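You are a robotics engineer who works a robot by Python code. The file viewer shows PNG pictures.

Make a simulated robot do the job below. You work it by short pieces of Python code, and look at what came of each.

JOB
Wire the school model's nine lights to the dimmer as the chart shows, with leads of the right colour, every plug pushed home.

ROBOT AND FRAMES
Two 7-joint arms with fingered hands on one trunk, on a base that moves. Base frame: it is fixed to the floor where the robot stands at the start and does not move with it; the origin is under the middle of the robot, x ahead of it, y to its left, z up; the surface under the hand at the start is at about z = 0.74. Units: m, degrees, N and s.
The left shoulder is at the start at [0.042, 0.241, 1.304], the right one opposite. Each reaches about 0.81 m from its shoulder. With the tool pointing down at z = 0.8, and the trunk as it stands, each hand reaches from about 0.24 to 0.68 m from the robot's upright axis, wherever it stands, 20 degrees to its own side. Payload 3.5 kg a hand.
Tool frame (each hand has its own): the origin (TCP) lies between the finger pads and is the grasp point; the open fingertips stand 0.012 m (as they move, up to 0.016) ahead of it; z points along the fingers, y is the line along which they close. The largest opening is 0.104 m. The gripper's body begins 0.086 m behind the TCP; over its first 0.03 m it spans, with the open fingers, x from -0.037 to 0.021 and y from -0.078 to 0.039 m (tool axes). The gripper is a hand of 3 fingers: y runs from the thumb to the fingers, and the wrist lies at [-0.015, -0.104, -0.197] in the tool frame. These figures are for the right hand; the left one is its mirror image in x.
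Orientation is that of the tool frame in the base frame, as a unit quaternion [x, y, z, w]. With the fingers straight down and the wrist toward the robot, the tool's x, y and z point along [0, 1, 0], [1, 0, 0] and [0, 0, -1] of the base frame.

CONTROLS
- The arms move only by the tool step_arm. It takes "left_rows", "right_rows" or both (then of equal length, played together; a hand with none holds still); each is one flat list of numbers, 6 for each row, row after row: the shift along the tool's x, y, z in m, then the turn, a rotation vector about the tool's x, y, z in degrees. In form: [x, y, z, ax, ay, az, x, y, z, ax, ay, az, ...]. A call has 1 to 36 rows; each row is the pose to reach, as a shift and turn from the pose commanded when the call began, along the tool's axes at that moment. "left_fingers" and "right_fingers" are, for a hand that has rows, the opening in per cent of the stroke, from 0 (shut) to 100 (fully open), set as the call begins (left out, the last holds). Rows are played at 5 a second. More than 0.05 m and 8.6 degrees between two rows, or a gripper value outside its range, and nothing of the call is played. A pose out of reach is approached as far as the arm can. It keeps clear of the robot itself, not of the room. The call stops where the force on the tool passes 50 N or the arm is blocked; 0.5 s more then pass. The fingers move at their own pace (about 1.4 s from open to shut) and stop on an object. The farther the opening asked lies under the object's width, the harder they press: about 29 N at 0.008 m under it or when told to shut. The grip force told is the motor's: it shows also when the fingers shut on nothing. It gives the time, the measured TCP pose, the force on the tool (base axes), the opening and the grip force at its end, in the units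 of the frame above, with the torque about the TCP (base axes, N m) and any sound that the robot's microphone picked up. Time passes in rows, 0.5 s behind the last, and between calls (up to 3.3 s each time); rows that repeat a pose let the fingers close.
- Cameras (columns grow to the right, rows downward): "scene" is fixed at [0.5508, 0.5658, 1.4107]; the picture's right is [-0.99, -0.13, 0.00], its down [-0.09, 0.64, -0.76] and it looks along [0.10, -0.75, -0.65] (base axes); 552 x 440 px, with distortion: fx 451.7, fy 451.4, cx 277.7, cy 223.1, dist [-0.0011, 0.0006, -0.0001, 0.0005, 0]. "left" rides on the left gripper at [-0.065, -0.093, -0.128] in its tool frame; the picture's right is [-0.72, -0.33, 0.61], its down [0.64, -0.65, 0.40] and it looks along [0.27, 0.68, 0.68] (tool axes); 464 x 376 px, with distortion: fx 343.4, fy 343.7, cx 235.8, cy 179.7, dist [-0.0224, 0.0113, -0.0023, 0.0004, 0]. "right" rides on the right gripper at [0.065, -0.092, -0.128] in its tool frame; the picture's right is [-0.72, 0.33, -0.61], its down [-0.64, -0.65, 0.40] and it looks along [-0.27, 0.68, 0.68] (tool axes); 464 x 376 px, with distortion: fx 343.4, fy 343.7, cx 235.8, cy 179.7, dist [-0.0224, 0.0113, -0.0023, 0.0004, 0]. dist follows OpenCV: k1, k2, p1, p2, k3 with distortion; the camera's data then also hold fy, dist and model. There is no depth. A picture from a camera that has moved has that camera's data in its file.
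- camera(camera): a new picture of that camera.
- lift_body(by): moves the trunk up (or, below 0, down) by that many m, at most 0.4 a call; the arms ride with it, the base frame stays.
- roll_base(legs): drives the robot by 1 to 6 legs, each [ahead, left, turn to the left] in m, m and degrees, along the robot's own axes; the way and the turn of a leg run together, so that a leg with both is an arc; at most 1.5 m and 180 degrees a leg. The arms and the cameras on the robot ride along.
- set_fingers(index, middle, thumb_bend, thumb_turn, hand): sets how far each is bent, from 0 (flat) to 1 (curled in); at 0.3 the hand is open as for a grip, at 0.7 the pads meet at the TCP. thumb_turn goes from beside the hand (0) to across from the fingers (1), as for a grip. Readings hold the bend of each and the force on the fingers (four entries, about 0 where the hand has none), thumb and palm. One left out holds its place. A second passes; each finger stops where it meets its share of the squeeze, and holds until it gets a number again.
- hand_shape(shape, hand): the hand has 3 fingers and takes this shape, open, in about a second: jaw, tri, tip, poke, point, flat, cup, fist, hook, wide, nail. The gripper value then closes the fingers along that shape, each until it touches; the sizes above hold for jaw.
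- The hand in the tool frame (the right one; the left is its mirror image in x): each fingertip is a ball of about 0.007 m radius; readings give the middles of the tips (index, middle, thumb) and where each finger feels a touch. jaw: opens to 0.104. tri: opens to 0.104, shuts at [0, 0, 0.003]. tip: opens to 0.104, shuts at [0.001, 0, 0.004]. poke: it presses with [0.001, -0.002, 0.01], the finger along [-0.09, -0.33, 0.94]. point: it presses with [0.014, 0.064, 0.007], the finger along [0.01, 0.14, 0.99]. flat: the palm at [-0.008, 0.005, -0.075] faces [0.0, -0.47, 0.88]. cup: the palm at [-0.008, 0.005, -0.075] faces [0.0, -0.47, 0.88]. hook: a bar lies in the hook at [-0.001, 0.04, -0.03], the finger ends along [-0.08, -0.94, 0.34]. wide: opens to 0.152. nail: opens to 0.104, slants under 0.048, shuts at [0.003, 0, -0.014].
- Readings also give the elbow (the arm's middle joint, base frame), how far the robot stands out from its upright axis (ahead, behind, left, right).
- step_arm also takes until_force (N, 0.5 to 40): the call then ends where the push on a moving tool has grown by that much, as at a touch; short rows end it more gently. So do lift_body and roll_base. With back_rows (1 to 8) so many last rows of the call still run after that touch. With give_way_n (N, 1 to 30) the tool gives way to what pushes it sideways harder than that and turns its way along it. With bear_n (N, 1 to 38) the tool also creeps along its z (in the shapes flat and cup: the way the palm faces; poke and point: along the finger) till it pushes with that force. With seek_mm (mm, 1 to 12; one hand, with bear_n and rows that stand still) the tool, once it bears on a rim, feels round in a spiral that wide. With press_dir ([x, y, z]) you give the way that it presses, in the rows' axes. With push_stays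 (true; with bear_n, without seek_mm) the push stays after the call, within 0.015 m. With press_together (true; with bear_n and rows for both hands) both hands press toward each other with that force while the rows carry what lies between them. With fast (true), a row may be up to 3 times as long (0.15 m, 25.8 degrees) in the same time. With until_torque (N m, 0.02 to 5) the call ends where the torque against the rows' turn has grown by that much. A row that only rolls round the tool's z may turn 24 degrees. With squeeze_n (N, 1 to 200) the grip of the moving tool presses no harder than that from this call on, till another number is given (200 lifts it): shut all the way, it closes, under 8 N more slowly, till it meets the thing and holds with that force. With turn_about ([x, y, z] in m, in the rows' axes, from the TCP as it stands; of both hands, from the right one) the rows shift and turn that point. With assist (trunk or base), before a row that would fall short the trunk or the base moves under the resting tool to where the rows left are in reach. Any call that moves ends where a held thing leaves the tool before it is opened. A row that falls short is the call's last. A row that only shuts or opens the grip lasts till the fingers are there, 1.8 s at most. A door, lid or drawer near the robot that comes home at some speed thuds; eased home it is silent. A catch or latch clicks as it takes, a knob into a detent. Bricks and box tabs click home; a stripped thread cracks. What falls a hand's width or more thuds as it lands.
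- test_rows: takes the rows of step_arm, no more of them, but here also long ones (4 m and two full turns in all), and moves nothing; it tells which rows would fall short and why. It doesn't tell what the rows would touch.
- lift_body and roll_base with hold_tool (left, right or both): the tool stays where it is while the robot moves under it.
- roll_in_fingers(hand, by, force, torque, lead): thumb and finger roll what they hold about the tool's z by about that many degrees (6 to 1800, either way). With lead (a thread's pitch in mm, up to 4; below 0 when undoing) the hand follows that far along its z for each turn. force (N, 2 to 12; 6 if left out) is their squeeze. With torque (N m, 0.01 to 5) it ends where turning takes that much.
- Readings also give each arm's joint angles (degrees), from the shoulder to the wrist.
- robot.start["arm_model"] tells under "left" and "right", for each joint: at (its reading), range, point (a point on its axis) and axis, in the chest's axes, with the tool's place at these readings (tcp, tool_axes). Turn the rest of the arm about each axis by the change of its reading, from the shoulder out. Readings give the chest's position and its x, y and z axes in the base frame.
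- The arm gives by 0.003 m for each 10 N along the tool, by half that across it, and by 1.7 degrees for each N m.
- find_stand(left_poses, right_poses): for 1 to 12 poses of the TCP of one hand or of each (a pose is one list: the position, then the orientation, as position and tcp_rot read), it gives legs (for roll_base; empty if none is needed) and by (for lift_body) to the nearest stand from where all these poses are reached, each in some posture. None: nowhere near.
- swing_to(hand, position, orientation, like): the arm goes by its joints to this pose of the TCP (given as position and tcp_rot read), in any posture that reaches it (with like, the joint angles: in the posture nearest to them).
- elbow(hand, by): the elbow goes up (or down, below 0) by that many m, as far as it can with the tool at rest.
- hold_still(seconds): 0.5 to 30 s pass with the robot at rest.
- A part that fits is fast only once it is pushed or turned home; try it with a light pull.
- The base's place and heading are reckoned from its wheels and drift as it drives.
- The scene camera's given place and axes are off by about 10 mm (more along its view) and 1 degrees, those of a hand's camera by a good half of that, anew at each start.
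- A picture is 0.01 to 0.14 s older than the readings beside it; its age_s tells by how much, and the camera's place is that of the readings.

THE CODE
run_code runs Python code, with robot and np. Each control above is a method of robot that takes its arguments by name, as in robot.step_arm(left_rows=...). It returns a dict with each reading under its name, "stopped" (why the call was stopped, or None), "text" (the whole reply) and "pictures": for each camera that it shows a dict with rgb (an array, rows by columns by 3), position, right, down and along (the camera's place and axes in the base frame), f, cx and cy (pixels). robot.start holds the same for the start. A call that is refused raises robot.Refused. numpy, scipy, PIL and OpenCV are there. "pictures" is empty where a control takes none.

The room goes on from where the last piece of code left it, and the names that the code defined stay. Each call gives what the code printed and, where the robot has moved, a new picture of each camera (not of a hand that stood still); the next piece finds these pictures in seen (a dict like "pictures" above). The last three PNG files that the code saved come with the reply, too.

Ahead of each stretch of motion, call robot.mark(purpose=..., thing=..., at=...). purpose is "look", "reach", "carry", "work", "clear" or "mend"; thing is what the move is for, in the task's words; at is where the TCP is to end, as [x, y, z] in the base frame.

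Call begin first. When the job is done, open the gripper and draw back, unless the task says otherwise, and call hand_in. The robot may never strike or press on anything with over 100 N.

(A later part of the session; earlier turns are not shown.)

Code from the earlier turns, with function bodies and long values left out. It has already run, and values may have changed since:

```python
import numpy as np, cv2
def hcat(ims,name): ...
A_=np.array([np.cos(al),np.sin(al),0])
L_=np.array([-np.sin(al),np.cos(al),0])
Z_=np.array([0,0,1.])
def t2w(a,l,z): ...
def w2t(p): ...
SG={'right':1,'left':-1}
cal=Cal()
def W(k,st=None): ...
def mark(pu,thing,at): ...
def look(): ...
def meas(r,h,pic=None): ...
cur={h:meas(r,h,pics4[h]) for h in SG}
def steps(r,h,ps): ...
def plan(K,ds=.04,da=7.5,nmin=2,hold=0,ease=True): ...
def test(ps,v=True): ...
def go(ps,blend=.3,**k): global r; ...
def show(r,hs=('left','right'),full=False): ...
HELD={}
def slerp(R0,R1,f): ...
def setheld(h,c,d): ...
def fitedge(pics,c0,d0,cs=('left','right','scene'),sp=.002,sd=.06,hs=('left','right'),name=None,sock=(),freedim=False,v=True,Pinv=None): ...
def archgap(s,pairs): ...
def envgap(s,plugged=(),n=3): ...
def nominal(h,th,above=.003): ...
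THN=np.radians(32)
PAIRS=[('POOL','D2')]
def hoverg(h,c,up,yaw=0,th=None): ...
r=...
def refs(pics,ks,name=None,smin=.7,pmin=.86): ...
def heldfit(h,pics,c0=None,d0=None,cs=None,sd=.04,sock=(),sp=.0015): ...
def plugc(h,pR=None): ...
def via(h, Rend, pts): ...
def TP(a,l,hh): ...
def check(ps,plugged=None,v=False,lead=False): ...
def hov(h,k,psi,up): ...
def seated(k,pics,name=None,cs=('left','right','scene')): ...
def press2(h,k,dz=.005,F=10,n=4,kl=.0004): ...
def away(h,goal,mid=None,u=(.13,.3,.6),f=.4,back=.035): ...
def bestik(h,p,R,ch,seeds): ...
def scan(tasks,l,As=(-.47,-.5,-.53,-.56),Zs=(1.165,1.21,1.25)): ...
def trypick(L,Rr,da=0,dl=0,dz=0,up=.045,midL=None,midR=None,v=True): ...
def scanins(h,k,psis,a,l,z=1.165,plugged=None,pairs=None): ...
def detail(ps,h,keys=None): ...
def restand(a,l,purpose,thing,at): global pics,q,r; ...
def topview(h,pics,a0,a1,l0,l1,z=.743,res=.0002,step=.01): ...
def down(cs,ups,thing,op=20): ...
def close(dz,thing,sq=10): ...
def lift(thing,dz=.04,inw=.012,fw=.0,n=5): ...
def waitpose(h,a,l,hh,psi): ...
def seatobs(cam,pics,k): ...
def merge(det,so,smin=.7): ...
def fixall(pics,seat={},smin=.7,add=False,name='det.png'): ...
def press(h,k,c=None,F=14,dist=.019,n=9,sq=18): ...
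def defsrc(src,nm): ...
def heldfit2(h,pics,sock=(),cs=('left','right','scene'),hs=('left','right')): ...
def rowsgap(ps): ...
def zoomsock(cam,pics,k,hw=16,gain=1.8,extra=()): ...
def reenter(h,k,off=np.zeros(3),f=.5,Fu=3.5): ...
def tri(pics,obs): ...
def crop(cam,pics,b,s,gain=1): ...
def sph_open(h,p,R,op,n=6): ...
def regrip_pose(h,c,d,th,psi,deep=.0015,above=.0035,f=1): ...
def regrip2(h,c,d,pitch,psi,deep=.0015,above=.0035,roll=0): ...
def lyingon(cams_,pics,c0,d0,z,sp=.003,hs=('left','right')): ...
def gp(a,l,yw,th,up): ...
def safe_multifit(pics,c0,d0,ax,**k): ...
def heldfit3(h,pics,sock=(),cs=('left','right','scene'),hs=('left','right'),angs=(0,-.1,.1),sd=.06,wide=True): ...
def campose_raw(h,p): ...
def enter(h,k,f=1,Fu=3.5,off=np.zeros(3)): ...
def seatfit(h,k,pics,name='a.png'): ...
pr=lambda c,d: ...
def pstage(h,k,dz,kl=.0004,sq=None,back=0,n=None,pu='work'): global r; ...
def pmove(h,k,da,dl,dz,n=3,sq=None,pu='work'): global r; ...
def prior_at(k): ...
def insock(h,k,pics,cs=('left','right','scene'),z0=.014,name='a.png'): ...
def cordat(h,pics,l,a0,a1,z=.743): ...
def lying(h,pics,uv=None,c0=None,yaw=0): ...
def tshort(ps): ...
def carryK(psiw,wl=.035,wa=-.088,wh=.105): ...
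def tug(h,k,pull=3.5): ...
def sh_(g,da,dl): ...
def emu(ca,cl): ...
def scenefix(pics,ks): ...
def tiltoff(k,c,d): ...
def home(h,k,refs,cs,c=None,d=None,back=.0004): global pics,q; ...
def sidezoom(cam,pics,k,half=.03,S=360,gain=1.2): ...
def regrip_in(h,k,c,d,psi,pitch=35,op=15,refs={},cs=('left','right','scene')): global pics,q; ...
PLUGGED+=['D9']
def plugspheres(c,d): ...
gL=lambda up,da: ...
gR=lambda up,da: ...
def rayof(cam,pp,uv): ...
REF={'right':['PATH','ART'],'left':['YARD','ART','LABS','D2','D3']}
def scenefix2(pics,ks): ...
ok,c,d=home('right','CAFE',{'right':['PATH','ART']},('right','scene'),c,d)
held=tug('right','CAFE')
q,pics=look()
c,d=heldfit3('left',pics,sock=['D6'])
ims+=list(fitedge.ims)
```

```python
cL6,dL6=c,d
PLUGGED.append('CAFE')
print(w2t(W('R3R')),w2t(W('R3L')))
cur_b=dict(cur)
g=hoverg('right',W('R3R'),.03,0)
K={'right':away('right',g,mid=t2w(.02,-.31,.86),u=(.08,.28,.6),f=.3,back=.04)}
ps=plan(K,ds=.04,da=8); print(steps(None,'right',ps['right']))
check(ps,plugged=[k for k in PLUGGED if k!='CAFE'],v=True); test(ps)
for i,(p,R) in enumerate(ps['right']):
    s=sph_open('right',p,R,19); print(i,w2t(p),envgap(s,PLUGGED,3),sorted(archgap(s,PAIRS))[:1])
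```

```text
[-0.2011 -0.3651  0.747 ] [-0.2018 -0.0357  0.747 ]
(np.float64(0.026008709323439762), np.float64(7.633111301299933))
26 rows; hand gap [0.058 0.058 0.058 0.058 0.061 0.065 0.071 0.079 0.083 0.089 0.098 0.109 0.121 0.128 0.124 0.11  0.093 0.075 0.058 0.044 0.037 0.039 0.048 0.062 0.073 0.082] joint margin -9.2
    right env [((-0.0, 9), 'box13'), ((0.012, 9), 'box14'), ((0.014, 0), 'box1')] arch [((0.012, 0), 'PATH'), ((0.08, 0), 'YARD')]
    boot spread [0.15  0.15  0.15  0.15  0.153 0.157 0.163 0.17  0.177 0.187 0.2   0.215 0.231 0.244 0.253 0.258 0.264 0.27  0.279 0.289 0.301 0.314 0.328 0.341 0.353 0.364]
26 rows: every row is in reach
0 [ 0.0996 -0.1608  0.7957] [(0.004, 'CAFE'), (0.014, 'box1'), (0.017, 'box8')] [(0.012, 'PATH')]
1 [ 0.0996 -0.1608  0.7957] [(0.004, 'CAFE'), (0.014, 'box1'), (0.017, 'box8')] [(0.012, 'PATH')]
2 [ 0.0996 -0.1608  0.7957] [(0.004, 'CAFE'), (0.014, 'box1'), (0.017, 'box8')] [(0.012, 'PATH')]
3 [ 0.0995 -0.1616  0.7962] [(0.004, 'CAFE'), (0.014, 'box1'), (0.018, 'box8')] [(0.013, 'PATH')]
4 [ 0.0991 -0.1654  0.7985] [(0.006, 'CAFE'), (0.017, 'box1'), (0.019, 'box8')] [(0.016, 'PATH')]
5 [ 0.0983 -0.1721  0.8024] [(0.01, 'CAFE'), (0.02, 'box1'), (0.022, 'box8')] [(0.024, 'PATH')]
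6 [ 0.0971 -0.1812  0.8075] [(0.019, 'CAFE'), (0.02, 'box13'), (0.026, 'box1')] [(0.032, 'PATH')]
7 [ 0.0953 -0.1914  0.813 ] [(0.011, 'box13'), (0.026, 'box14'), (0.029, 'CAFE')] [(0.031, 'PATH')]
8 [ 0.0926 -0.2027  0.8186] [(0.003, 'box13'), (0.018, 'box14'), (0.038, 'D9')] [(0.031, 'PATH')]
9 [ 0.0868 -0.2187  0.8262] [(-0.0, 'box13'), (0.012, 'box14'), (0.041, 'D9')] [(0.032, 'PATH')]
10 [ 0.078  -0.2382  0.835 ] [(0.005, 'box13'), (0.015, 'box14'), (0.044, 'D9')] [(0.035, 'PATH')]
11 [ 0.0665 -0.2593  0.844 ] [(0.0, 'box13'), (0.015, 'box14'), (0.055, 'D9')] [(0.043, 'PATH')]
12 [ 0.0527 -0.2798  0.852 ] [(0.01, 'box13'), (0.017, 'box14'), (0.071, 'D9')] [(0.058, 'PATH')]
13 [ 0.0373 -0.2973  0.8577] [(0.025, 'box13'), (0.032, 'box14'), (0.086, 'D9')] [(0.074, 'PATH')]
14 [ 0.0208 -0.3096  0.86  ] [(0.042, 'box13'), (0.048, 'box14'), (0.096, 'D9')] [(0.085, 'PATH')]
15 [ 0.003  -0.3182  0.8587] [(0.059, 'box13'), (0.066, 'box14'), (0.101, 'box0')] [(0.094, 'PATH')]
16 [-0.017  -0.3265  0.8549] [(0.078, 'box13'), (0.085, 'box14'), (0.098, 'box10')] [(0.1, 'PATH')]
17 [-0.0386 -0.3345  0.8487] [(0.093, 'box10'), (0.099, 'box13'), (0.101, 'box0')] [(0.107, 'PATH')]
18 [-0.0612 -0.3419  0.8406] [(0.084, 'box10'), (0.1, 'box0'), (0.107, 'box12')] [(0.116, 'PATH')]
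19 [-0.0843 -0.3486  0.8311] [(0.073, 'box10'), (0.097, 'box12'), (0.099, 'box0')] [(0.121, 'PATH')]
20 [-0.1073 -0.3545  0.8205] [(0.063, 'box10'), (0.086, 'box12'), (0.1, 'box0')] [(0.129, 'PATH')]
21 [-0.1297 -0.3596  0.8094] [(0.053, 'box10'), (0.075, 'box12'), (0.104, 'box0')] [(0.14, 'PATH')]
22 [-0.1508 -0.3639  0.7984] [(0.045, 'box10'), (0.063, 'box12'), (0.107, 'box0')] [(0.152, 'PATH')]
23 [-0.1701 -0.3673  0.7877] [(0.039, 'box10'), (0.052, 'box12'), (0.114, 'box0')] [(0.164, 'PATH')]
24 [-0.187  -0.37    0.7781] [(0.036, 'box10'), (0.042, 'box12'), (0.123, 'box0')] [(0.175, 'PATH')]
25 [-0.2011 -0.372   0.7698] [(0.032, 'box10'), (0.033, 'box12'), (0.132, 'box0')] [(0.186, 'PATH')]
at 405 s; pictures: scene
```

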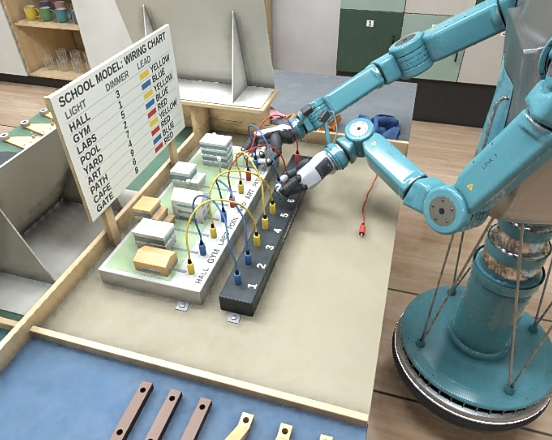

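```python
P2=PAIRS+[('CAFE','D6')]
scanins('right','GATE',(30,40,50,60,70,80),-.516,-.209,plugged=PLUGGED+['D6'],pairs=P2)
scanins('left','D8',(-20,-10,0,10),-.516,-.209,plugged=PLUGGED+['D6'],pairs=P2)
p,R=cur['right']
p1=p-.02*R[:,2]-.001*A_
K={'right':[(.07,p,R),(.2,p1,R),(.38,t2w(.062,-.228,.825),slerp(R,g[1],.12)),(.62,t2w(-.03,-.305,.85),slerp(R,g[1],.45)),(1,*g)]}
ps=plan(K,ds=.04,da=8); print(steps(None,'right',ps['right']))
check(ps,plugged=[k for k in PLUGGED if k!='CAFE'],v=True); test(ps)
for i,(p,R) in enumerate(ps['right']):
    s=sph_open('right',p,R,19); print(i,w2t(p),envgap(s,PLUGGED,3),sorted(archgap(s,P2))[:1])
```

```text
right GATE 30 margin 11 [ 38. -12. -33.  56. -57. -47. 145.] [(0.011, 'box1'), (0.011, 'D9'), (0.017, 'box13'), (0.026, 'CAFE')] [(-0.0, 'PATH'), (0.033, 'CAFE')]
right GATE 40 margin 14 [ 35.  -9. -28.  62. -48. -35. 131.] [(0.011, 'box1'), (0.014, 'box13'), (0.017, 'D9'), (0.03, 'box14')] [(0.009, 'PATH'), (0.038, 'CAFE')]
right GATE 50 margin 18 [ 35.  -5. -27.  64. -30. -27. 113.] [(0.011, 'box1'), (0.014, 'box13'), (0.023, 'D9'), (0.029, 'box14')] [(0.018, 'PATH'), (0.043, 'CAFE')]
right GATE 60 margin 25 [ 39.   2. -34.  63.  -7. -21.  98.] [(0.01, 'box13'), (0.011, 'box1'), (0.024, 'box14'), (0.03, 'D9')] [(0.027, 'PATH'), (0.047, 'CAFE')]
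right GATE 70 margin 34 [ 48.  11. -50.  58.  19. -13.  89.] [(0.001, 'box13'), (0.011, 'box1'), (0.012, 'box14'), (0.032, 'box0')] [(0.038, 'PATH'), (0.049, 'CAFE')]
right GATE 80 margin 39 [ 67.  16. -90.  50.  56.   5.  86.] [(-0.011, 'box13'), (0.003, 'box14'), (0.011, 'box1'), (0.035, 'box10')] [(0.045, 'PATH'), (0.051, 'CAFE')]
left D8 -20 margin -104 [ 52. -23. -37.  22. -54. -97. 172.] [(0.0, 'D9'), (0.005, 'box0'), (0.02, 'D7'), (0.043, 'box12')] [(0.004, 'PATH'), (0.029, 'YARD')]
left D8 -10 margin 0 [ 40. -23. -42.  45. -59. -94. 169.] [(0.005, 'box0'), (0.008, 'D9'), (0.015, 'D7'), (0.043, 'box12')] [(0.012, 'PATH'), (0.023, 'YARD')]
left D8 0 margin 6 [ 33. -17. -43.  61. -61. -87. 159.] [(0.005, 'box0'), (0.009, 'D7'), (0.012, 'D9'), (0.043, 'box12')] [(0.015, 'YARD'), (0.021, 'PATH')]
left D8 10 margin 12 [ 28. -11. -43.  72. -59. -79. 151.] [(0.001, 'D7'), (0.005, 'box0'), (0.016, 'D9'), (0.043, 'box12')] [(0.007, 'YARD'), (0.026, 'PATH')]
(np.float64(0.03345027925572316), np.float64(7.808651632637851))
21 rows; hand gap [0.058 0.058 0.058 0.061 0.067 0.069 0.072 0.078 0.083 0.087 0.084 0.076 0.065 0.054 0.044 0.039 0.041 0.05  0.063 0.074 0.082] joint margin -7.5
    right env [((0.011, 6), 'box13'), ((0.014, 0), 'box1'), ((0.021, 0), 'box8')] arch [((0.012, 0), 'PATH'), ((0.08, 0), 'YARD')]
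    boot spread [0.15  0.15  0.15  0.153 0.158 0.163 0.17  0.179 0.19  0.203 0.22  0.236 0.25  0.265 0.28  0.296 0.312 0.327 0.341 0.354 0.364]
21 rows: every row is in reach
0 [ 0.0996 -0.1608  0.7957] [(0.004, 'CAFE'), (0.014, 'box1'), (0.017, 'box8')] [(0.012, 'CAFE')]
1 [ 0.0996 -0.1608  0.7957] [(0.004, 'CAFE'), (0.014, 'box1'), (0.017, 'box8')] [(0.012, 'CAFE')]
2 [ 0.0994 -0.1617  0.7963] [(0.004, 'CAFE'), (0.014, 'box1'), (0.018, 'box8')] [(0.012, 'CAFE')]
3 [ 0.0985 -0.1671  0.7994] [(0.007, 'CAFE'), (0.017, 'box1'), (0.02, 'box8')] [(0.013, 'CAFE')]
4 [ 0.0967 -0.1756  0.8041] [(0.014, 'CAFE'), (0.022, 'box1'), (0.025, 'box8')] [(0.017, 'CAFE')]
5 [ 0.0926 -0.186   0.809 ] [(0.018, 'box13'), (0.023, 'CAFE'), (0.028, 'box1')] [(0.024, 'CAFE')]
6 [ 0.0831 -0.2012  0.8151] [(0.011, 'box13'), (0.027, 'box14'), (0.029, 'D9')] [(0.021, 'PATH')]
7 [ 0.0696 -0.2189  0.8217] [(0.017, 'box13'), (0.024, 'D9'), (0.027, 'box14')] [(0.019, 'PATH')]
8 [ 0.0538 -0.2371  0.8284] [(0.025, 'box13'), (0.026, 'D9'), (0.038, 'box14')] [(0.017, 'PATH')]
9 [ 0.033  -0.2579  0.8366] [(0.032, 'box13'), (0.042, 'D9'), (0.044, 'box14')] [(0.032, 'PATH')]
10 [ 0.0083 -0.2791  0.8444] [(0.054, 'box13'), (0.061, 'box14'), (0.063, 'D9')] [(0.053, 'PATH')]
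11 [-0.0176 -0.2977  0.8493] [(0.079, 'box13'), (0.082, 'D9'), (0.083, 'box0')] [(0.072, 'PATH')]
12 [-0.0425 -0.3117  0.8495] [(0.091, 'box0'), (0.095, 'D9'), (0.103, 'box13')] [(0.088, 'PATH')]
13 [-0.067  -0.3242  0.8455] [(0.093, 'box0'), (0.098, 'box10'), (0.108, 'D9')] [(0.102, 'PATH')]
14 [-0.0909 -0.3357  0.8381] [(0.087, 'box10'), (0.097, 'box0'), (0.104, 'box12')] [(0.114, 'PATH')]
15 [-0.1139 -0.3457  0.8282] [(0.074, 'box10'), (0.094, 'box12'), (0.101, 'box0')] [(0.127, 'PATH')]
16 [-0.1356 -0.3541  0.8165] [(0.061, 'box10'), (0.082, 'box12'), (0.108, 'box0')] [(0.141, 'PATH')]
17 [-0.1557 -0.3609  0.8039] [(0.05, 'box10'), (0.069, 'box12'), (0.111, 'box0')] [(0.154, 'PATH')]
18 [-0.1736 -0.366   0.7913] [(0.041, 'box10'), (0.056, 'box12'), (0.117, 'box0')] [(0.166, 'PATH')]
19 [-0.1889 -0.3696  0.7796] [(0.036, 'box10'), (0.044, 'box12'), (0.125, 'box0')] [(0.177, 'PATH')]
20 [-0.2011 -0.372   0.7698] [(0.032, 'box10'), (0.033, 'box12'), (0.132, 'box0')] [(0.186, 'PATH')]
at 405 s; pictures: scene
```

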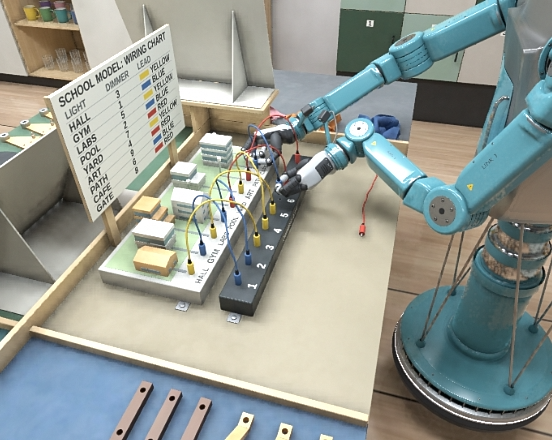

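```python
mark('reach','last red lead, right plug',ps['right'][-1][0])
go(ps,right_fingers=18); show(r)
q,pics=look()
fixall(pics,{'left':['YARD','ART','LABS','D2','D3']},name=None); scenefix2(pics,['D5','D9'])
c,d=heldfit3('left',pics,sock=['D6'],cs=('left','scene')); ims=list(fitedge.ims); print(w2t(c+.022*d)-w2t(W('D6')))
ims.append(sidezoom('scene',pics,'CAFE'))
hcat(ims,'a.png')
```

```text
t 411.3 stopped None []
  left tcp [ 0.0083 -0.0543  0.8166] cur [ 0.0077 -0.0547  0.8161] F [0.5, -0.5, -0.3] T [-0.01, -0.02, 0.02] w 0.0083 g 4.5 ff [3.4, 0.0, 0.1, 0.1, 3.4, 0.0]
      tips [-0.0036, 0.0103, -0.0142] [-0.0017, -0.0135, -0.0145] touch [[-0.0044, 0.0055, -0.0131], None, [-0.0036, -0.0078, -0.0142]]
  right tcp [-0.2017 -0.3746  0.7715] cur [-0.2013 -0.3728  0.7703] F [-0.4, 0.5, 0.7] T [0.0, -0.02, -0.01] w 0.0195 g 0.1 ff [0.0, 0.0, 0.0, 0.0, 0.0, 0.1]
      tips [0.0029, 0.0168, -0.0147] [0.0025, -0.0174, -0.0146] touch None
left YARD off [ 0.  -0.6] d [-0.007 -0.055 -0.998]
left ART off [ 0.4 -0.6] d [ 0.017 -0.053 -0.998]
left LABS off [-0.3 -1.6] d [-0.005  0.007 -1.   ]
left D2 off [-0.7 -1.9] d [ 0.027  0.009 -1.   ]
left D3 off [-0.1 -2. ] d [-0.007  0.01  -1.   ]
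left ['YARD', 'ART', 'LABS', 'D2', 'D3'] [-0.2  0.6 -0.1]
scene D5 off [ 0.9 -1.7] d [-0.002 -0.    -1.   ]
scene D9 off [ 2.7 -5.4] d [-0.003  0.    -1.   ]
score 48.5 edge [('left', 43), ('scene', 14)] shift [-0. -0.  0.] c [ 0.0002 -0.056   0.819 ] d [-0.034 -0.005 -0.999] tip [-0.0006 -0.0562  0.797 ] rms 0.45 
   in tool [ 1.7 -1.1 -7.9] [ 0.865 -0.003  0.502] lean 30.1 pt-p [ 0.2  0.6 -0.2]
[-0.0006 -0.0002  0.0179]
at 411 s; pictures: scene, right, a.png
```

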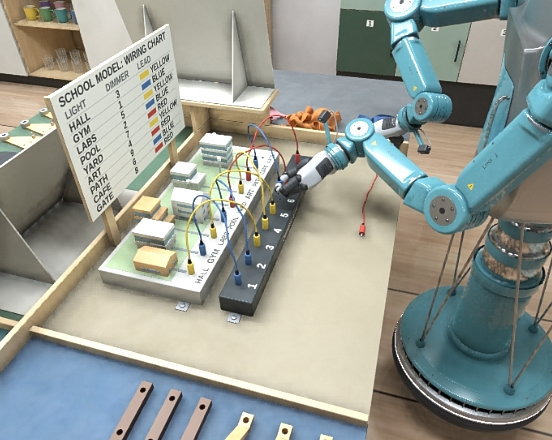

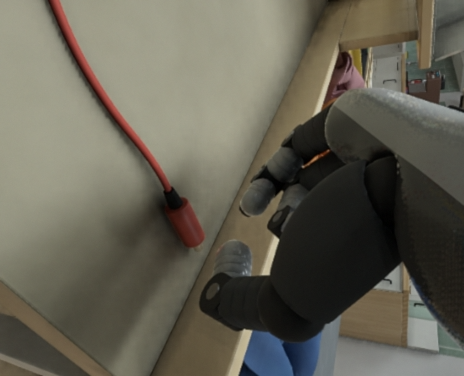

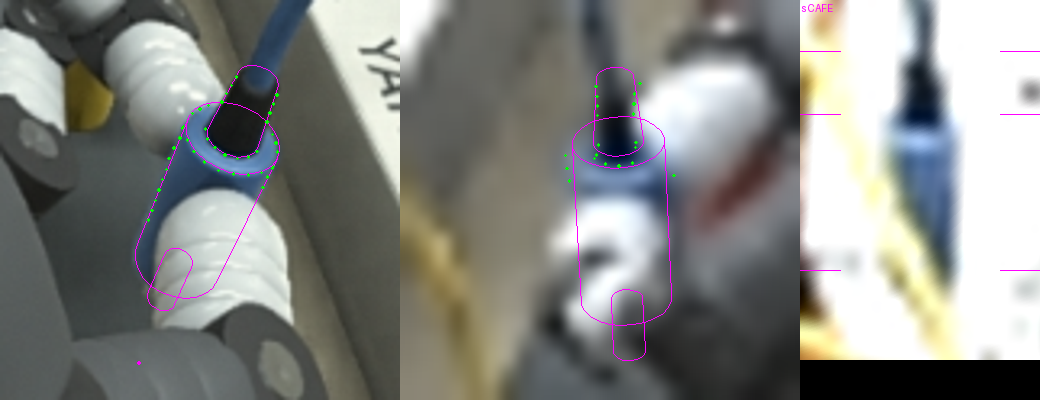

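```python
setheld('left',c,d)
enter('left','D6',f=.8)
REFL={'left':['YARD','ART','LABS','D2','D3']}
q,pics=look(); fixall(pics,REFL,name=None); scenefix2(pics,['D5','D9'])
c,d=insock('left','D6',pics,z0=.018,cs=('left','scene'))
```

```text
t 414.3 stopped stopped in row 11 (left hand): the force on the tool changed by as much as was asked; the commanded pose now lies on the row's line, as far along as the tool got []
  left tcp [ 0.0078 -0.0545  0.7941] cur [ 0.0078 -0.0546  0.7941] F [-0.9, 1.4, -0.9] T [0.0, 0.0, 0.04] w 0.008 g 8.4 ff [6.6, 0.1, 0.1, 0.0, 6.2, 0.1]
      tips [-0.0025, 0.0098, -0.0131] [-0.0022, -0.0127, -0.0154] touch [[-0.0003, 0.0051, -0.0105], None, [-0.0021, -0.007, -0.0118]]
tip rel socket [-0.1 -0.  -4.3]
left YARD off [-0.7  0.3] d [ 0.003 -0.047 -0.999]
left ART off [-0.4  0.3] d [ 0.017 -0.054 -0.998]
left LABS off [-1.1 -1.3] d [-0.003  0.009 -1.   ]
left D2 off [-1.3 -2.3] d [ 0.022  0.007 -1.   ]
left D3 off [-0.6 -1.6] d [-0.005  0.026 -1.   ]
left ['YARD', 'ART', 'LABS', 'D2', 'D3'] [-0.1 -0.6  0.3]
scene D5 off [ 0.8 -1.6] d [-0.002 -0.    -1.   ]
scene D9 off [ 1.8 -2.6] d [-0.004 -0.    -1.   ]
score 53.6 edge [('left', 44), ('scene', 17)] shift [-0. -0.  0.] c [-0.0007 -0.0556  0.7986] d [-0.013 -0.013 -1.   ] tip [-0.001  -0.0559  0.7766] rms 0.53 
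    proud mm 6.7 off [-0.7  0.4]
at 414 s; pictures: scene, left, a.png
```

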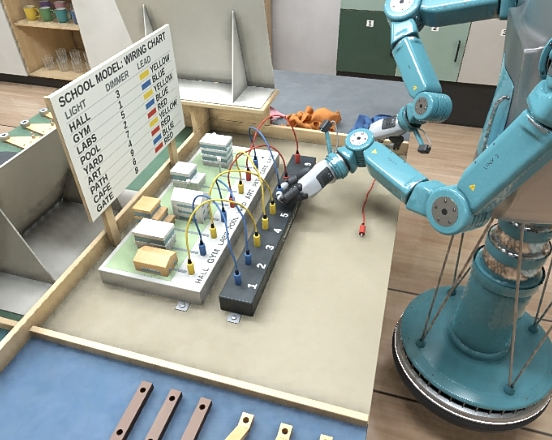

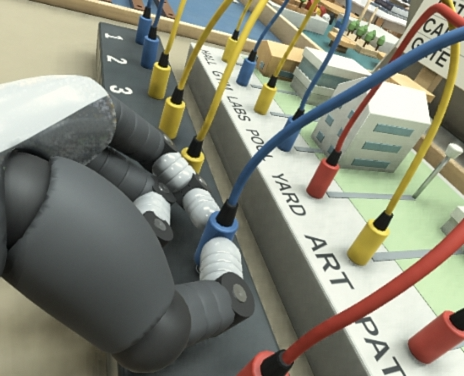

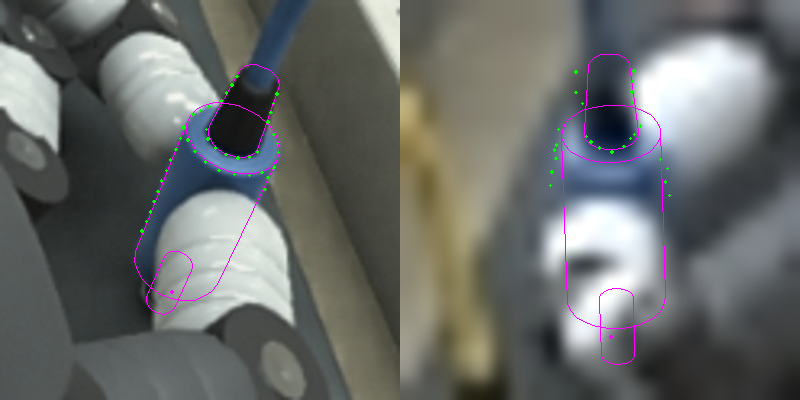

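```python
ok,c,d=home('left','D6',REFL,('left','scene'),c+.0004*A_,d); print(ok)
```

```text
stage None False F [0.3 0.  7.6] tcp [ 0.007  -0.0558  0.7888] g 15.3 [13.5, 0.0] [[-0.0011, 0.0051, -0.0098], None, [-0.0023, -0.0076, -0.0107]]
left YARD off [-1.2  0.6] d [ 0.006 -0.045 -0.999]
left ART off [-1.   0.5] d [ 0.017 -0.053 -0.998]
left LABS off [-1.7 -0.9] d [-0.003  0.006 -1.   ]
left D2 off [-2.  -1.7] d [ 0.03   0.009 -1.   ]
left D3 off [-1.4 -1.2] d [-0.006  0.026 -1.   ]
left ['YARD', 'ART', 'LABS', 'D2', 'D3'] [ 0.4 -0.7  0.2]
score 63.7 edge [('left', 49), ('scene', 27)] shift [0. 0. 0.] c [-0.0007 -0.0564  0.796 ] d [-0.002  0.025 -1.   ] tip [-0.0008 -0.0558  0.774 ] rms 0.59 
    proud mm 4.2 off [-0.7 -0.4]
  stage None True F [ 0.5  1.6 10.9] tcp [ 0.0078 -0.0546  0.7836] g 19.2 [17.8, 0.0] [[-0.0005, 0.0052, -0.0099], None, [-0.0031, -0.007, -0.011]]
left YARD off [-1.   0.2] d [ 0.005 -0.046 -0.999]
left ART off [-0.8  0.1] d [ 0.016 -0.052 -0.999]
left LABS off [-1.4 -0.9] d [-0.004  0.006 -1.   ]
left D2 off [-1.9 -1.7] d [ 0.024  0.007 -1.   ]
left D3 off [-1.2 -1.3] d [-0.007  0.026 -1.   ]
left ['YARD', 'ART', 'LABS', 'D2', 'D3'] [ 0.6 -0.1  0.1]
score 67.5 edge [('left', 50), ('scene', 28)] shift [ 0.  0. -0.] c [-0.0001 -0.0554  0.7912] d [-0.025 -0.024 -0.999] tip [-0.0007 -0.0559  0.7692] rms 0.49 
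    proud mm -0.6 off [-0.1  0.6]
True
at 417 s; pictures: scene, left, a.png
```

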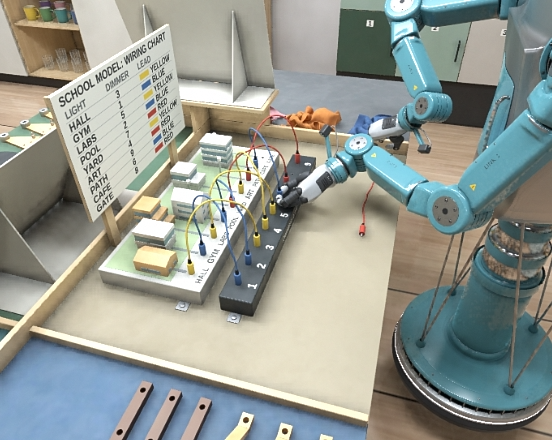

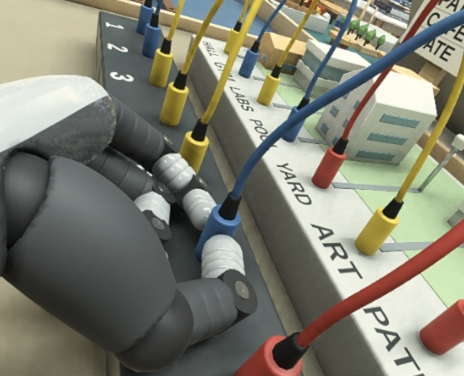

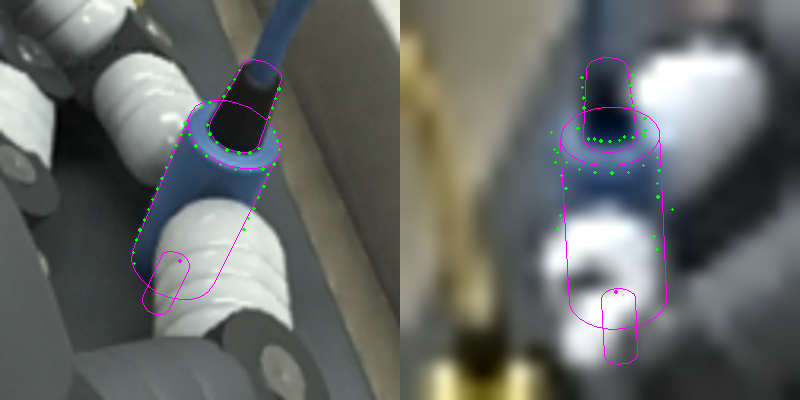

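```python
held=tug('left','D6'); print(held); show(r,('left',))
q,pics=look(); fixall(pics,REFL,name=None); c,d=insock('left','D6',pics,cs=('left','scene'))
g=hoverg('left',W('R3L'),.03,0)
K={'left':away('left',g,mid=t2w(-.11,-.04,.835),f=.4)}
ps=plan(K,ds=.04,da=8); print(steps(None,'left',ps['left']))
check(ps,v=True); test(ps)
for i,(p,R) in enumerate(ps['left']):
    s=sph_open('left',p,R,18); print(i,w2t(p),envgap(s,PLUGGED+['D6'],3),sorted(archgap(s,PAIRS))[:1])
```

```text
tug F [ 1.9 -0.5 -6.6]  []
True
t 418.5 stopped None []
  left tcp [ 0.0074 -0.0558  0.7882] cur [ 0.0067 -0.0548  0.7906] F [1.8, -0.7, -6.6] T [0.0, -0.1, 0.01] w 0.0062 g 18.7 ff [13.9, 0.0, 0.0, 0.0, 14.7, 0.0]
      tips [-0.0033, 0.0096, -0.0133] [-0.0014, -0.013, -0.0148] touch [[-0.0011, 0.0056, -0.0097], None, [0.0012, -0.0067, -0.0101]]
left YARD off [1.1 2.1] d [-0.019 -0.064 -0.998]
left ART off [1.4 1.5] d [ 0.008 -0.057 -0.998]
left LABS off [0.8 2.4] d [-0.008  0.002 -1.   ]
left D2 off [-0.7  2.4] d [ 0.023  0.004 -1.   ]
left D3 off [-0.1  1.7] d [-0.008  0.009 -1.   ]
left ['YARD', 'ART', 'LABS', 'D2', 'D3'] [ 0.1 -0.4 -1. ]
score 45.9 edge [('left', 38), ('scene', 16)] shift [-0. -0.  0.] c [-0.0012 -0.0566  0.7921] d [ 0.025  0.047 -0.999] tip [-0.0007 -0.0556  0.7701] rms 0.51 
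    proud mm 0.2 off [-1.2 -0.7]
(np.float64(0.015396139940780965), np.float64(7.9805030311961))
28 rows; hand gap [0.079 0.079 0.078 0.077 0.077 0.076 0.073 0.067 0.061 0.057 0.055 0.053 0.053 0.055 0.059 0.063 0.067 0.07  0.072 0.073 0.071 0.065 0.06  0.056 0.052 0.05
 0.05  0.05 ] joint margin 3.3
    left env [((0.01, 0), 'box0'), ((0.011, 0), 'D5'), ((0.011, 0), 'D7')] arch [((0.017, 0), 'LABS'), ((0.019, 0), 'YARD')]
    boot spread [0.36  0.36  0.36  0.36  0.36  0.359 0.356 0.352 0.347 0.343 0.34  0.336 0.333 0.33  0.327 0.324 0.32  0.316 0.312 0.308 0.305 0.302 0.299 0.297 0.296 0.295
 0.295 0.295]
28 rows: every row is in reach
0 [ 0.0067 -0.0548  0.7906] [(0.004, 'D6'), (0.007, 'D7'), (0.008, 'D5')] [(0.014, 'LABS')]
1 [ 0.0067 -0.0548  0.7906] [(0.004, 'D6'), (0.007, 'D7'), (0.008, 'D5')] [(0.014, 'LABS')]
2 [ 0.0067 -0.0548  0.7906] [(0.004, 'D6'), (0.007, 'D7'), (0.008, 'D5')] [(0.014, 'LABS')]
3 [ 0.0067 -0.0548  0.7906] [(0.004, 'D6'), (0.007, 'D7'), (0.008, 'D5')] [(0.014, 'LABS')]
4 [ 0.0067 -0.0548  0.7906] [(0.004, 'D6'), (0.007, 'D7'), (0.008, 'D5')] [(0.014, 'LABS')]
5 [ 0.0051 -0.0549  0.7918] [(0.005, 'D6'), (0.007, 'D7'), (0.009, 'D5')] [(0.015, 'LABS')]
6 [-0.0004 -0.0552  0.7954] [(0.007, 'D6'), (0.01, 'D7'), (0.012, 'D5')] [(0.017, 'YARD')]
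7 [-0.0088 -0.0555  0.8007] [(0.013, 'D6'), (0.016, 'D7'), (0.018, 'D5')] [(0.021, 'YARD')]
8 [-0.0185 -0.0557  0.8062] [(0.022, 'D6'), (0.025, 'D7'), (0.026, 'box0')] [(0.028, 'YARD')]
9 [-0.0281 -0.0556  0.8107] [(0.032, 'D6'), (0.033, 'box0'), (0.036, 'D7')] [(0.037, 'LABS')]
10 [-0.0394 -0.0543  0.8156] [(0.039, 'box0'), (0.042, 'D6'), (0.044, 'D5')] [(0.044, 'LABS')]
11 [-0.0524 -0.052   0.8208] [(0.048, 'box0'), (0.055, 'D5'), (0.055, 'D6')] [(0.052, 'LABS')]
12 [-0.0664 -0.049   0.8259] [(0.059, 'box0'), (0.066, 'D5'), (0.068, 'D6')] [(0.062, 'LABS')]
13 [-0.0808 -0.0458  0.8303] [(0.072, 'box0'), (0.078, 'D5'), (0.081, 'D6')] [(0.073, 'LABS')]
14 [-0.0948 -0.0427  0.8335] [(0.083, 'box0'), (0.089, 'D5'), (0.089, 'box12')] [(0.083, 'LABS')]
15 [-0.1076 -0.0404  0.835 ] [(0.09, 'box12'), (0.091, 'box0'), (0.098, 'D5')] [(0.092, 'LABS')]
16 [-0.119  -0.0387  0.8344] [(0.09, 'box12'), (0.097, 'box0'), (0.105, 'D5')] [(0.1, 'LABS')]
17 [-0.1299 -0.0371  0.8322] [(0.088, 'box12'), (0.1, 'box0'), (0.111, 'D5')] [(0.106, 'LABS')]
18 [-0.1404 -0.0357  0.8285] [(0.085, 'box12'), (0.102, 'box0'), (0.116, 'D5')] [(0.111, 'LABS')]
19 [-0.1502 -0.0344  0.8235] [(0.081, 'box12'), (0.103, 'box0'), (0.121, 'D5')] [(0.115, 'LABS')]
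20 [-0.1593 -0.0332  0.8175] [(0.076, 'box12'), (0.103, 'box0'), (0.125, 'D5')] [(0.12, 'LABS')]
21 [-0.1678 -0.0322  0.8107] [(0.071, 'box12'), (0.104, 'box0'), (0.126, 'D6')] [(0.124, 'LABS')]
22 [-0.1755 -0.0313  0.8034] [(0.065, 'box12'), (0.105, 'box0'), (0.127, 'D6')] [(0.129, 'LABS')]
23 [-0.1824 -0.0306  0.796 ] [(0.058, 'box12'), (0.104, 'box0'), (0.128, 'D6')] [(0.134, 'LABS')]
24 [-0.1885 -0.03    0.7886] [(0.051, 'box12'), (0.103, 'box0'), (0.131, 'D6')] [(0.139, 'LABS')]
25 [-0.1938 -0.0295  0.7816] [(0.044, 'box12'), (0.104, 'box0'), (0.133, 'D6')] [(0.144, 'LABS')]
26 [-0.1982 -0.0291  0.7753] [(0.038, 'box12'), (0.105, 'box0'), (0.137, 'D6')] [(0.149, 'LABS')]
27 [-0.2018 -0.0289  0.7698] [(0.033, 'box12'), (0.106, 'box0'), (0.14, 'D6')] [(0.153, 'LABS')]
at 419 s; pictures: scene, left, a.png
```

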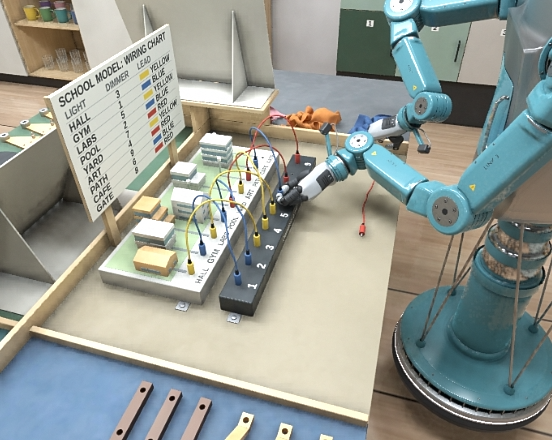

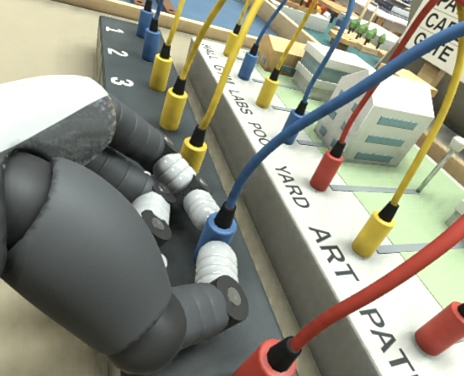

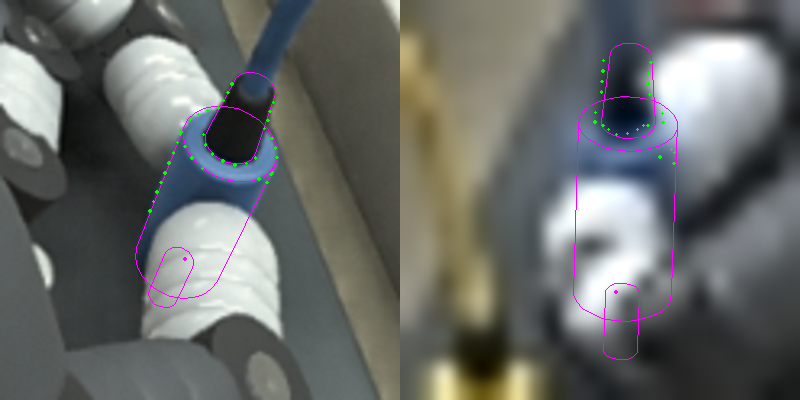

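```python
PLUGGED.append('D6'); PAIRS.append(('CAFE','D6')); cal.used=PLUGGED+['GATE','D8']
K={'left':away('left',g,mid=t2w(-.11,-.04,.828),u=(.065,.22,.58),f=.45)}
ps=plan(K,ds=.04,da=8); print(steps(None,'left',ps['left']),[w2t(p).round(4) for p,R in ps['left'][:5]])
check(ps); 
if test(ps):
    mark('reach','last red lead, left plug',ps['left'][-1][0])
    go(ps,left_fingers=18); show(r)
    q,pics=look()
    for p_ in pics.values(): p_.pop('fix',None)
    res={}
    for h,k in(('left','R3L'),('right','R3R')):
        c,y,im=lying(h,pics,c0=W(k)); res[h]=(c,y,im); print(h,w2t(c),np.degrees(y).round(1))
    hcat([v[2] for v in res.values()],'a.png')
```

```text
(np.float64(0.01333331094738147), np.float64(7.9697118738026385)) [array([ 0.0067, -0.0548,  0.7906]), array([ 0.0067, -0.0548,  0.7906]), array([ 0.0065, -0.0549,  0.7908]), array([ 0.0026, -0.055 ,  0.7936]), array([-0.0053, -0.0554,  0.7988])]
25 rows; hand gap 0.05 joint margin 3.3
    left env [((-0.001, 0), 'D6'), ((0.01, 0), 'box0'), ((0.011, 0), 'D5')] arch [((0.01, 3), 'CAFE'), ((0.017, 0), 'LABS')]
25 rows: every row is in reach
t 425.1 stopped None []
  left tcp [-0.2022 -0.0293  0.7686] cur [-0.2019 -0.029   0.7694] F [-0.3, -1.3, 0.7] T [-0.03, 0.01, 0.02] w 0.0183 g 0.1 ff [0.0, 0.1, 0.1, 0.0, 0.1, 0.1]
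      tips [-0.0031, 0.0164, -0.0137] [-0.0021, -0.0185, -0.0149] touch None
  right tcp [-0.2019 -0.3744  0.7719] cur [-0.2013 -0.3728  0.7703] F [0.0, 0.8, 0.9] T [0.01, 0.02, 0.0] w 0.0195 g 0.1 ff [0.0, 0.0, 0.1, 0.1, 0.0, 0.0]
      tips [0.0029, 0.0168, -0.0147] [0.0025, -0.0174, -0.0146] touch None
edge [('left', 59)] shift [ 0.2  0.2 -0.1] c [-0.2019 -0.0355  0.7468] d [-0.056  0.998 -0.003] tip [-0.2031 -0.0135  0.7467] rms 0.62 
left [-0.202  -0.0357  0.747 ] 3.2
edge [('right', 58)] shift [ 0.3 -0.5 -0.4] c [-0.202  -0.3631  0.7466] d [ 0.    -1.    -0.004] tip [-0.202  -0.3851  0.7465] rms 0.52 
right [-0.2024 -0.3626  0.747 ] 0.0
at 425 s; pictures: scene, left, a.png
```

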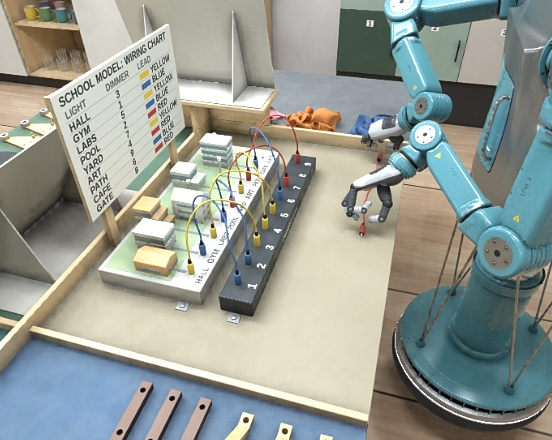

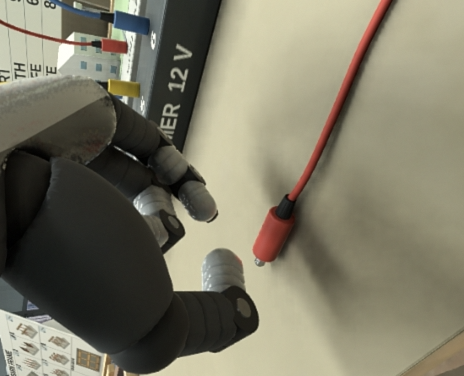

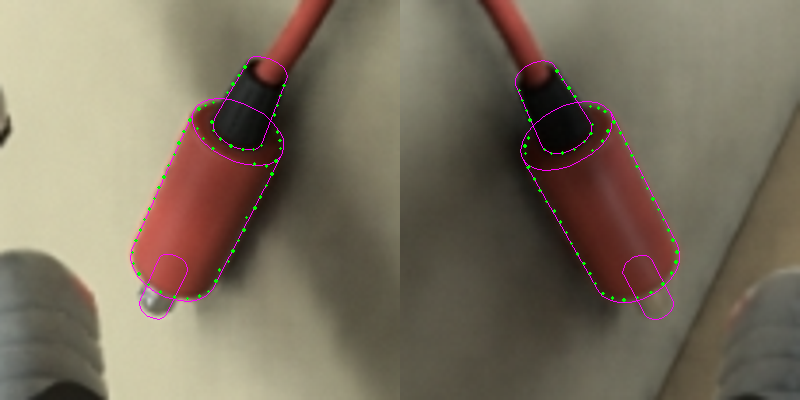

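```python
cl,yl,_=res['left']; cr,yr,_=res['right']
down({'left':(cl-.0007*L_,yl*.7),'right':(cr+.0007*L_,yr)},{'left':-.0033,'right':-.0033},'last red lead, both plugs',op=20)
q,pics=look()
ims=[]
for h,c0_ in(('left',cl),('right',cr)):
    c,y,im=lying(h,pics,c0=c0_); ims.append(im); pm,Rm=meas(r,h,pics[h]); print(h,w2t(c),np.degrees(y).round(1),'in tool',(Rm.T@(c-pm)*1e3).round(1))
hcat(ims,'a.png')
```

```text
6 rows: every row is in reach
t 426.7 stopped None []
  left tcp [-0.2015 -0.0299  0.7378] cur [-0.2023 -0.0295  0.7365] F [-0.7, 0.8, 5.1] T [-0.07, -0.01, 0.01] w 0.0204 g 0.2 ff [3.5, 0.0, 0.1, 0.0, 1.2, 0.0]
      tips [-0.0024, 0.0185, -0.0128] [-0.0021, -0.0185, -0.0149] touch [[-0.0067, 0.0142, -0.0062], None, [-0.0082, -0.0131, -0.0082]]
  right tcp [-0.2033 -0.3708  0.7381] cur [-0.2024 -0.3688  0.7365] F [-1.7, 0.3, 0.8] T [0.0, -0.01, -0.01] w 0.0207 g 0.0 ff [0.8, 0.0, 0.0, 0.0, 0.0, 0.0]
      tips [0.0038, 0.0178, -0.0142] [0.0025, -0.0174, -0.0146] touch [[0.0065, 0.0138, -0.0079], None, None]
edge [('left', 42)] shift [ 0.2  0.2 -0.1] c [-0.2027 -0.0356  0.7468] d [-0.083  0.997  0.002] tip [-0.2045 -0.0137  0.7469] rms 0.6 
left [-0.2029 -0.0359  0.747 ] 4.8 in tool [ -0.2  -0.9 -11.3]
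edge [('right', 41)] shift [ 0.2 -0.3 -0.1] c [-0.2028 -0.3631  0.7468] d [-0.038 -0.999  0.001] tip [-0.2036 -0.3851  0.7468] rms 0.59 
right [-0.203  -0.3629  0.747 ] -2.2 in tool [  1.8   0.2 -12.4]
at 427 s; pictures: scene, right, left, a.png
```

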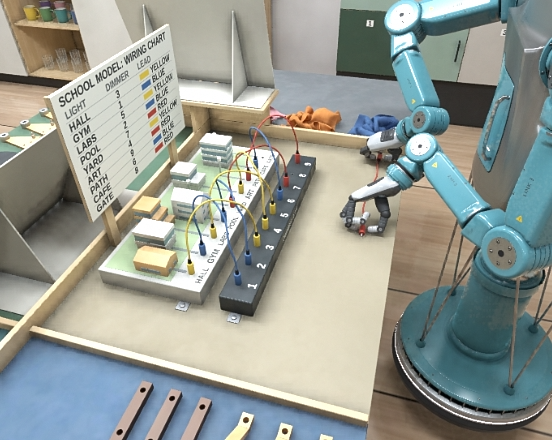

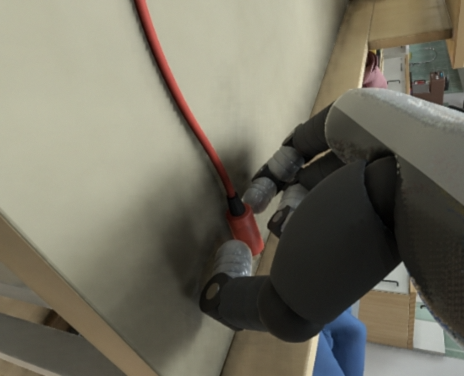

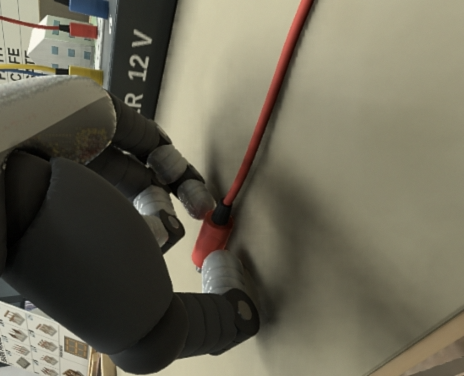

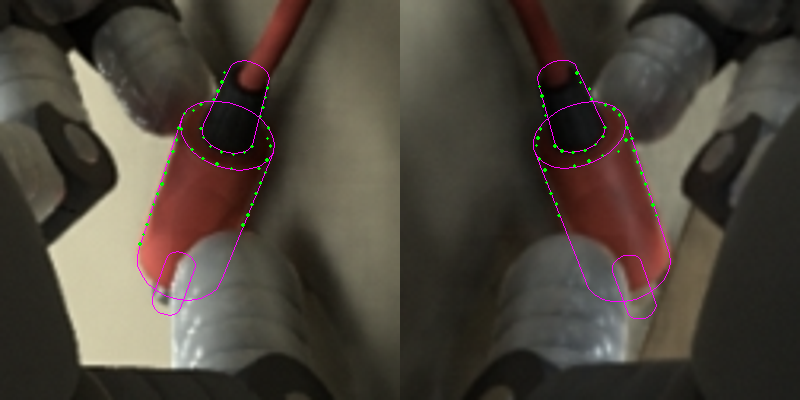

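```python
close({'left':-.0004,'right':.0016},'last red lead, both plugs')
for h in SG:
    HELD[h]=nominal(h,THN,.004); HELD[h]['c'][2]-=.0005
q,pics=look()
ims=[]
for h,c0_ in(('left',cl),('right',cr)):
    c,y,im=lying(h,pics,c0=c0_); ims.append(im); pm,Rm=meas(r,h,pics[h]); print(h,w2t(c),np.degrees(y).round(1),'in tool',(Rm.T@(c-pm)*1e3).round(1))
hcat(ims,'a.png')
```

```text
t 427.9 stopped None []
  left tcp [-0.2023 -0.0307  0.7371] cur [-0.2023 -0.0295  0.7369] F [1.6, -0.3, 3.6] T [0.0, 0.02, -0.01] w 0.0109 g 9.8 ff [9.0, 0.0, 0.1, 0.1, 7.9, 0.1]
      tips [-0.0029, 0.0112, -0.0144] [-0.003, -0.013, -0.0164] touch [[-0.0024, 0.0055, -0.0098], None, [-0.0019, -0.007, -0.0115]]
  right tcp [-0.2025 -0.3714  0.737 ] cur [-0.2024 -0.3688  0.7349] F [0.6, -0.1, 3.0] T [0.06, 0.01, 0.01] w 0.0115 g 9.9 ff [7.3, 0.0, 0.0, 0.1, 6.0, 0.0]
      tips [0.003, 0.0114, -0.0154] [0.0029, -0.0132, -0.016] touch [[0.0024, 0.0063, -0.0114], None, [0.0019, -0.0064, -0.0122]]
edge [('left', 42)] shift [-0.3 -0.3  0.2] c [-0.2017 -0.0356  0.7471] d [-0.056  0.998 -0.002] tip [-0.2029 -0.0136  0.7471] rms 0.62 
left [-0.2015 -0.0352  0.747 ] 3.2 in tool [  1.1   0.8 -10.8]
edge [('right', 35)] shift [ 0. -0. -0.] c [-0.2061 -0.3622  0.747 ] d [-0.036 -0.999 -0.001] tip [-0.2069 -0.3842  0.7469] rms 0.51 
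right [-0.2061 -0.3622  0.747 ] -2.0 in tool [  2.3  -3.2 -13.7]
at 428 s; pictures: scene, right, left, a.png
```

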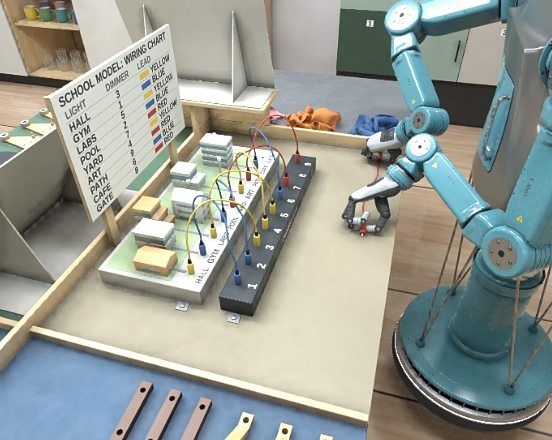

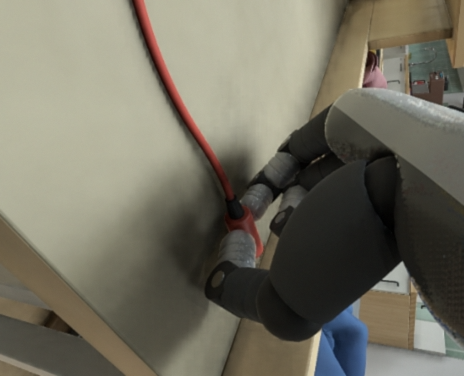

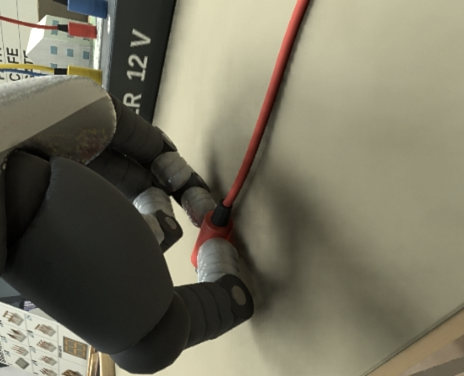

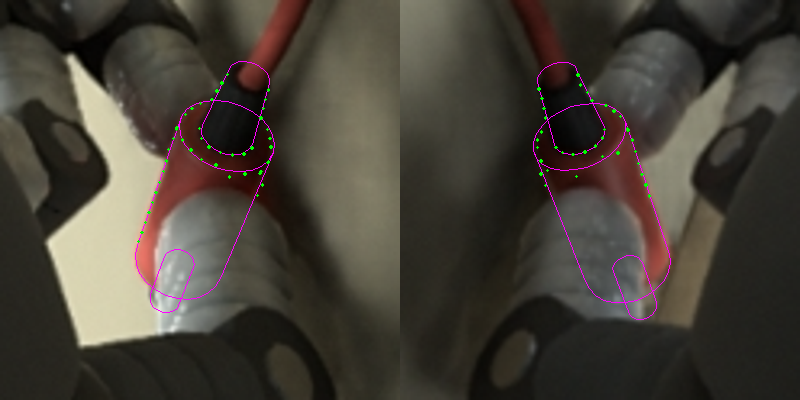

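```python
def carry(psiR,psiL,upL=.022,endL=None):
    cR,RR=hov('right','GATE',psiR,.014); cL,RL=hov('left','D8',psiL,upL)
    if endL is not None: cL=endL
    c0r=plugc('right',cur['right']); c0l=plugc('left',cur['left'])
    K={'right':via('right',RR,[(.1,c0r+.022*Z_+.004*L_,.02),(.36,t2w(-.16,-.33,.825),.45),(.63,t2w(-.05,-.295,.858),.88),(.83,t2w(.045,-.255,.848),1),(1,cR,1)]),
       'left':via('left',RL,[(.1,c0l+.022*Z_-.006*L_,.02),(.36,t2w(-.17,-.085,.825),.45),(.63,t2w(-.11,-.125,.862),.88),(.83,t2w(-.045,-.15,.86),1),(1,cL,1)])}
    ps=plan(K,ds=.045,da=8); print([np.round(steps(None,h,ps[h]),3) for h in ps]); check(ps,v=True); test(ps); return ps
for pr,pl in((50,2),(60,4)):
    ps=carry(pr,pl)
```

```text
[array([0.022, 6.541]), array([0.014, 7.95 ])]
30 rows; hand gap [ 0.041  0.04   0.038  0.035  0.032  0.03   0.026  0.022  0.018  0.014  0.012  0.011  0.01   0.009  0.008  0.009  0.01   0.011  0.007  0.004  0.002  0.003
  0.001 -0.004 -0.008 -0.012 -0.019 -0.024 -0.028 -0.032] joint margin 3.3
    right env [((0.002, 0), 'box12'), ((0.012, 26), 'box13'), ((0.028, 26), 'box14')] arch [((0.011, 24), 'PATH'), ((0.041, 29), 'CAFE')]
    left env [((0.004, 0), 'box12'), ((0.017, 29), 'D7'), ((0.018, 29), 'D9')] arch [((0.013, 29), 'YARD'), ((0.017, 29), 'PATH')]
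    boot spread [0.279 0.277 0.275 0.271 0.268 0.262 0.255 0.246 0.236 0.226 0.216 0.208 0.201 0.194 0.188 0.182 0.177 0.173 0.165 0.158 0.151 0.145 0.14  0.135 0.13  0.125
 0.121 0.118 0.115 0.112]
30 rows: left hand would fall short: row 30 (row 30: the arm would meet the other arm; short by 0.01 m and 0.0 degrees; another posture of the arm reaches the last pose; with assist the robot looks for a place from which the rows are in reach)
left fingertips at the last pose, as now bent (base frame): [[0.66, -0.363, 0.827], [0.622, -0.372, 0.835], [0.655, -0.387, 0.827]]
right fingertips at the last pose, as now bent (base frame): [[0.755, -0.455, 0.82], [0.718, -0.468, 0.828], [0.738, -0.438, 0.82]]
[array([0.022, 6.346]), array([0.014, 7.874])]
30 rows; hand gap [0.041 0.04  0.038 0.035 0.033 0.032 0.029 0.027 0.024 0.022 0.021 0.021 0.022 0.022 0.024 0.025 0.028 0.031 0.027 0.022 0.019 0.017 0.017 0.015 0.014 0.014
 0.013 0.011 0.005 0.001] joint margin 3.7
    right env [((0.002, 0), 'box12'), ((0.011, 26), 'box13'), ((0.025, 29), 'box14')] arch [((0.019, 22), 'PATH'), ((0.045, 29), 'CAFE')]
    left env [((0.004, 0), 'box12'), ((0.016, 29), 'D7'), ((0.019, 29), 'D9')] arch [((0.012, 29), 'YARD'), ((0.018, 29), 'PATH')]
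    boot spread [0.279 0.277 0.275 0.271 0.268 0.262 0.255 0.246 0.236 0.226 0.216 0.208 0.201 0.194 0.188 0.182 0.177 0.173 0.165 0.158 0.151 0.145 0.14  0.135 0.13  0.125
 0.121 0.118 0.115 0.112]
30 rows: every row is in reach
at 428 s; pictures: scene
```

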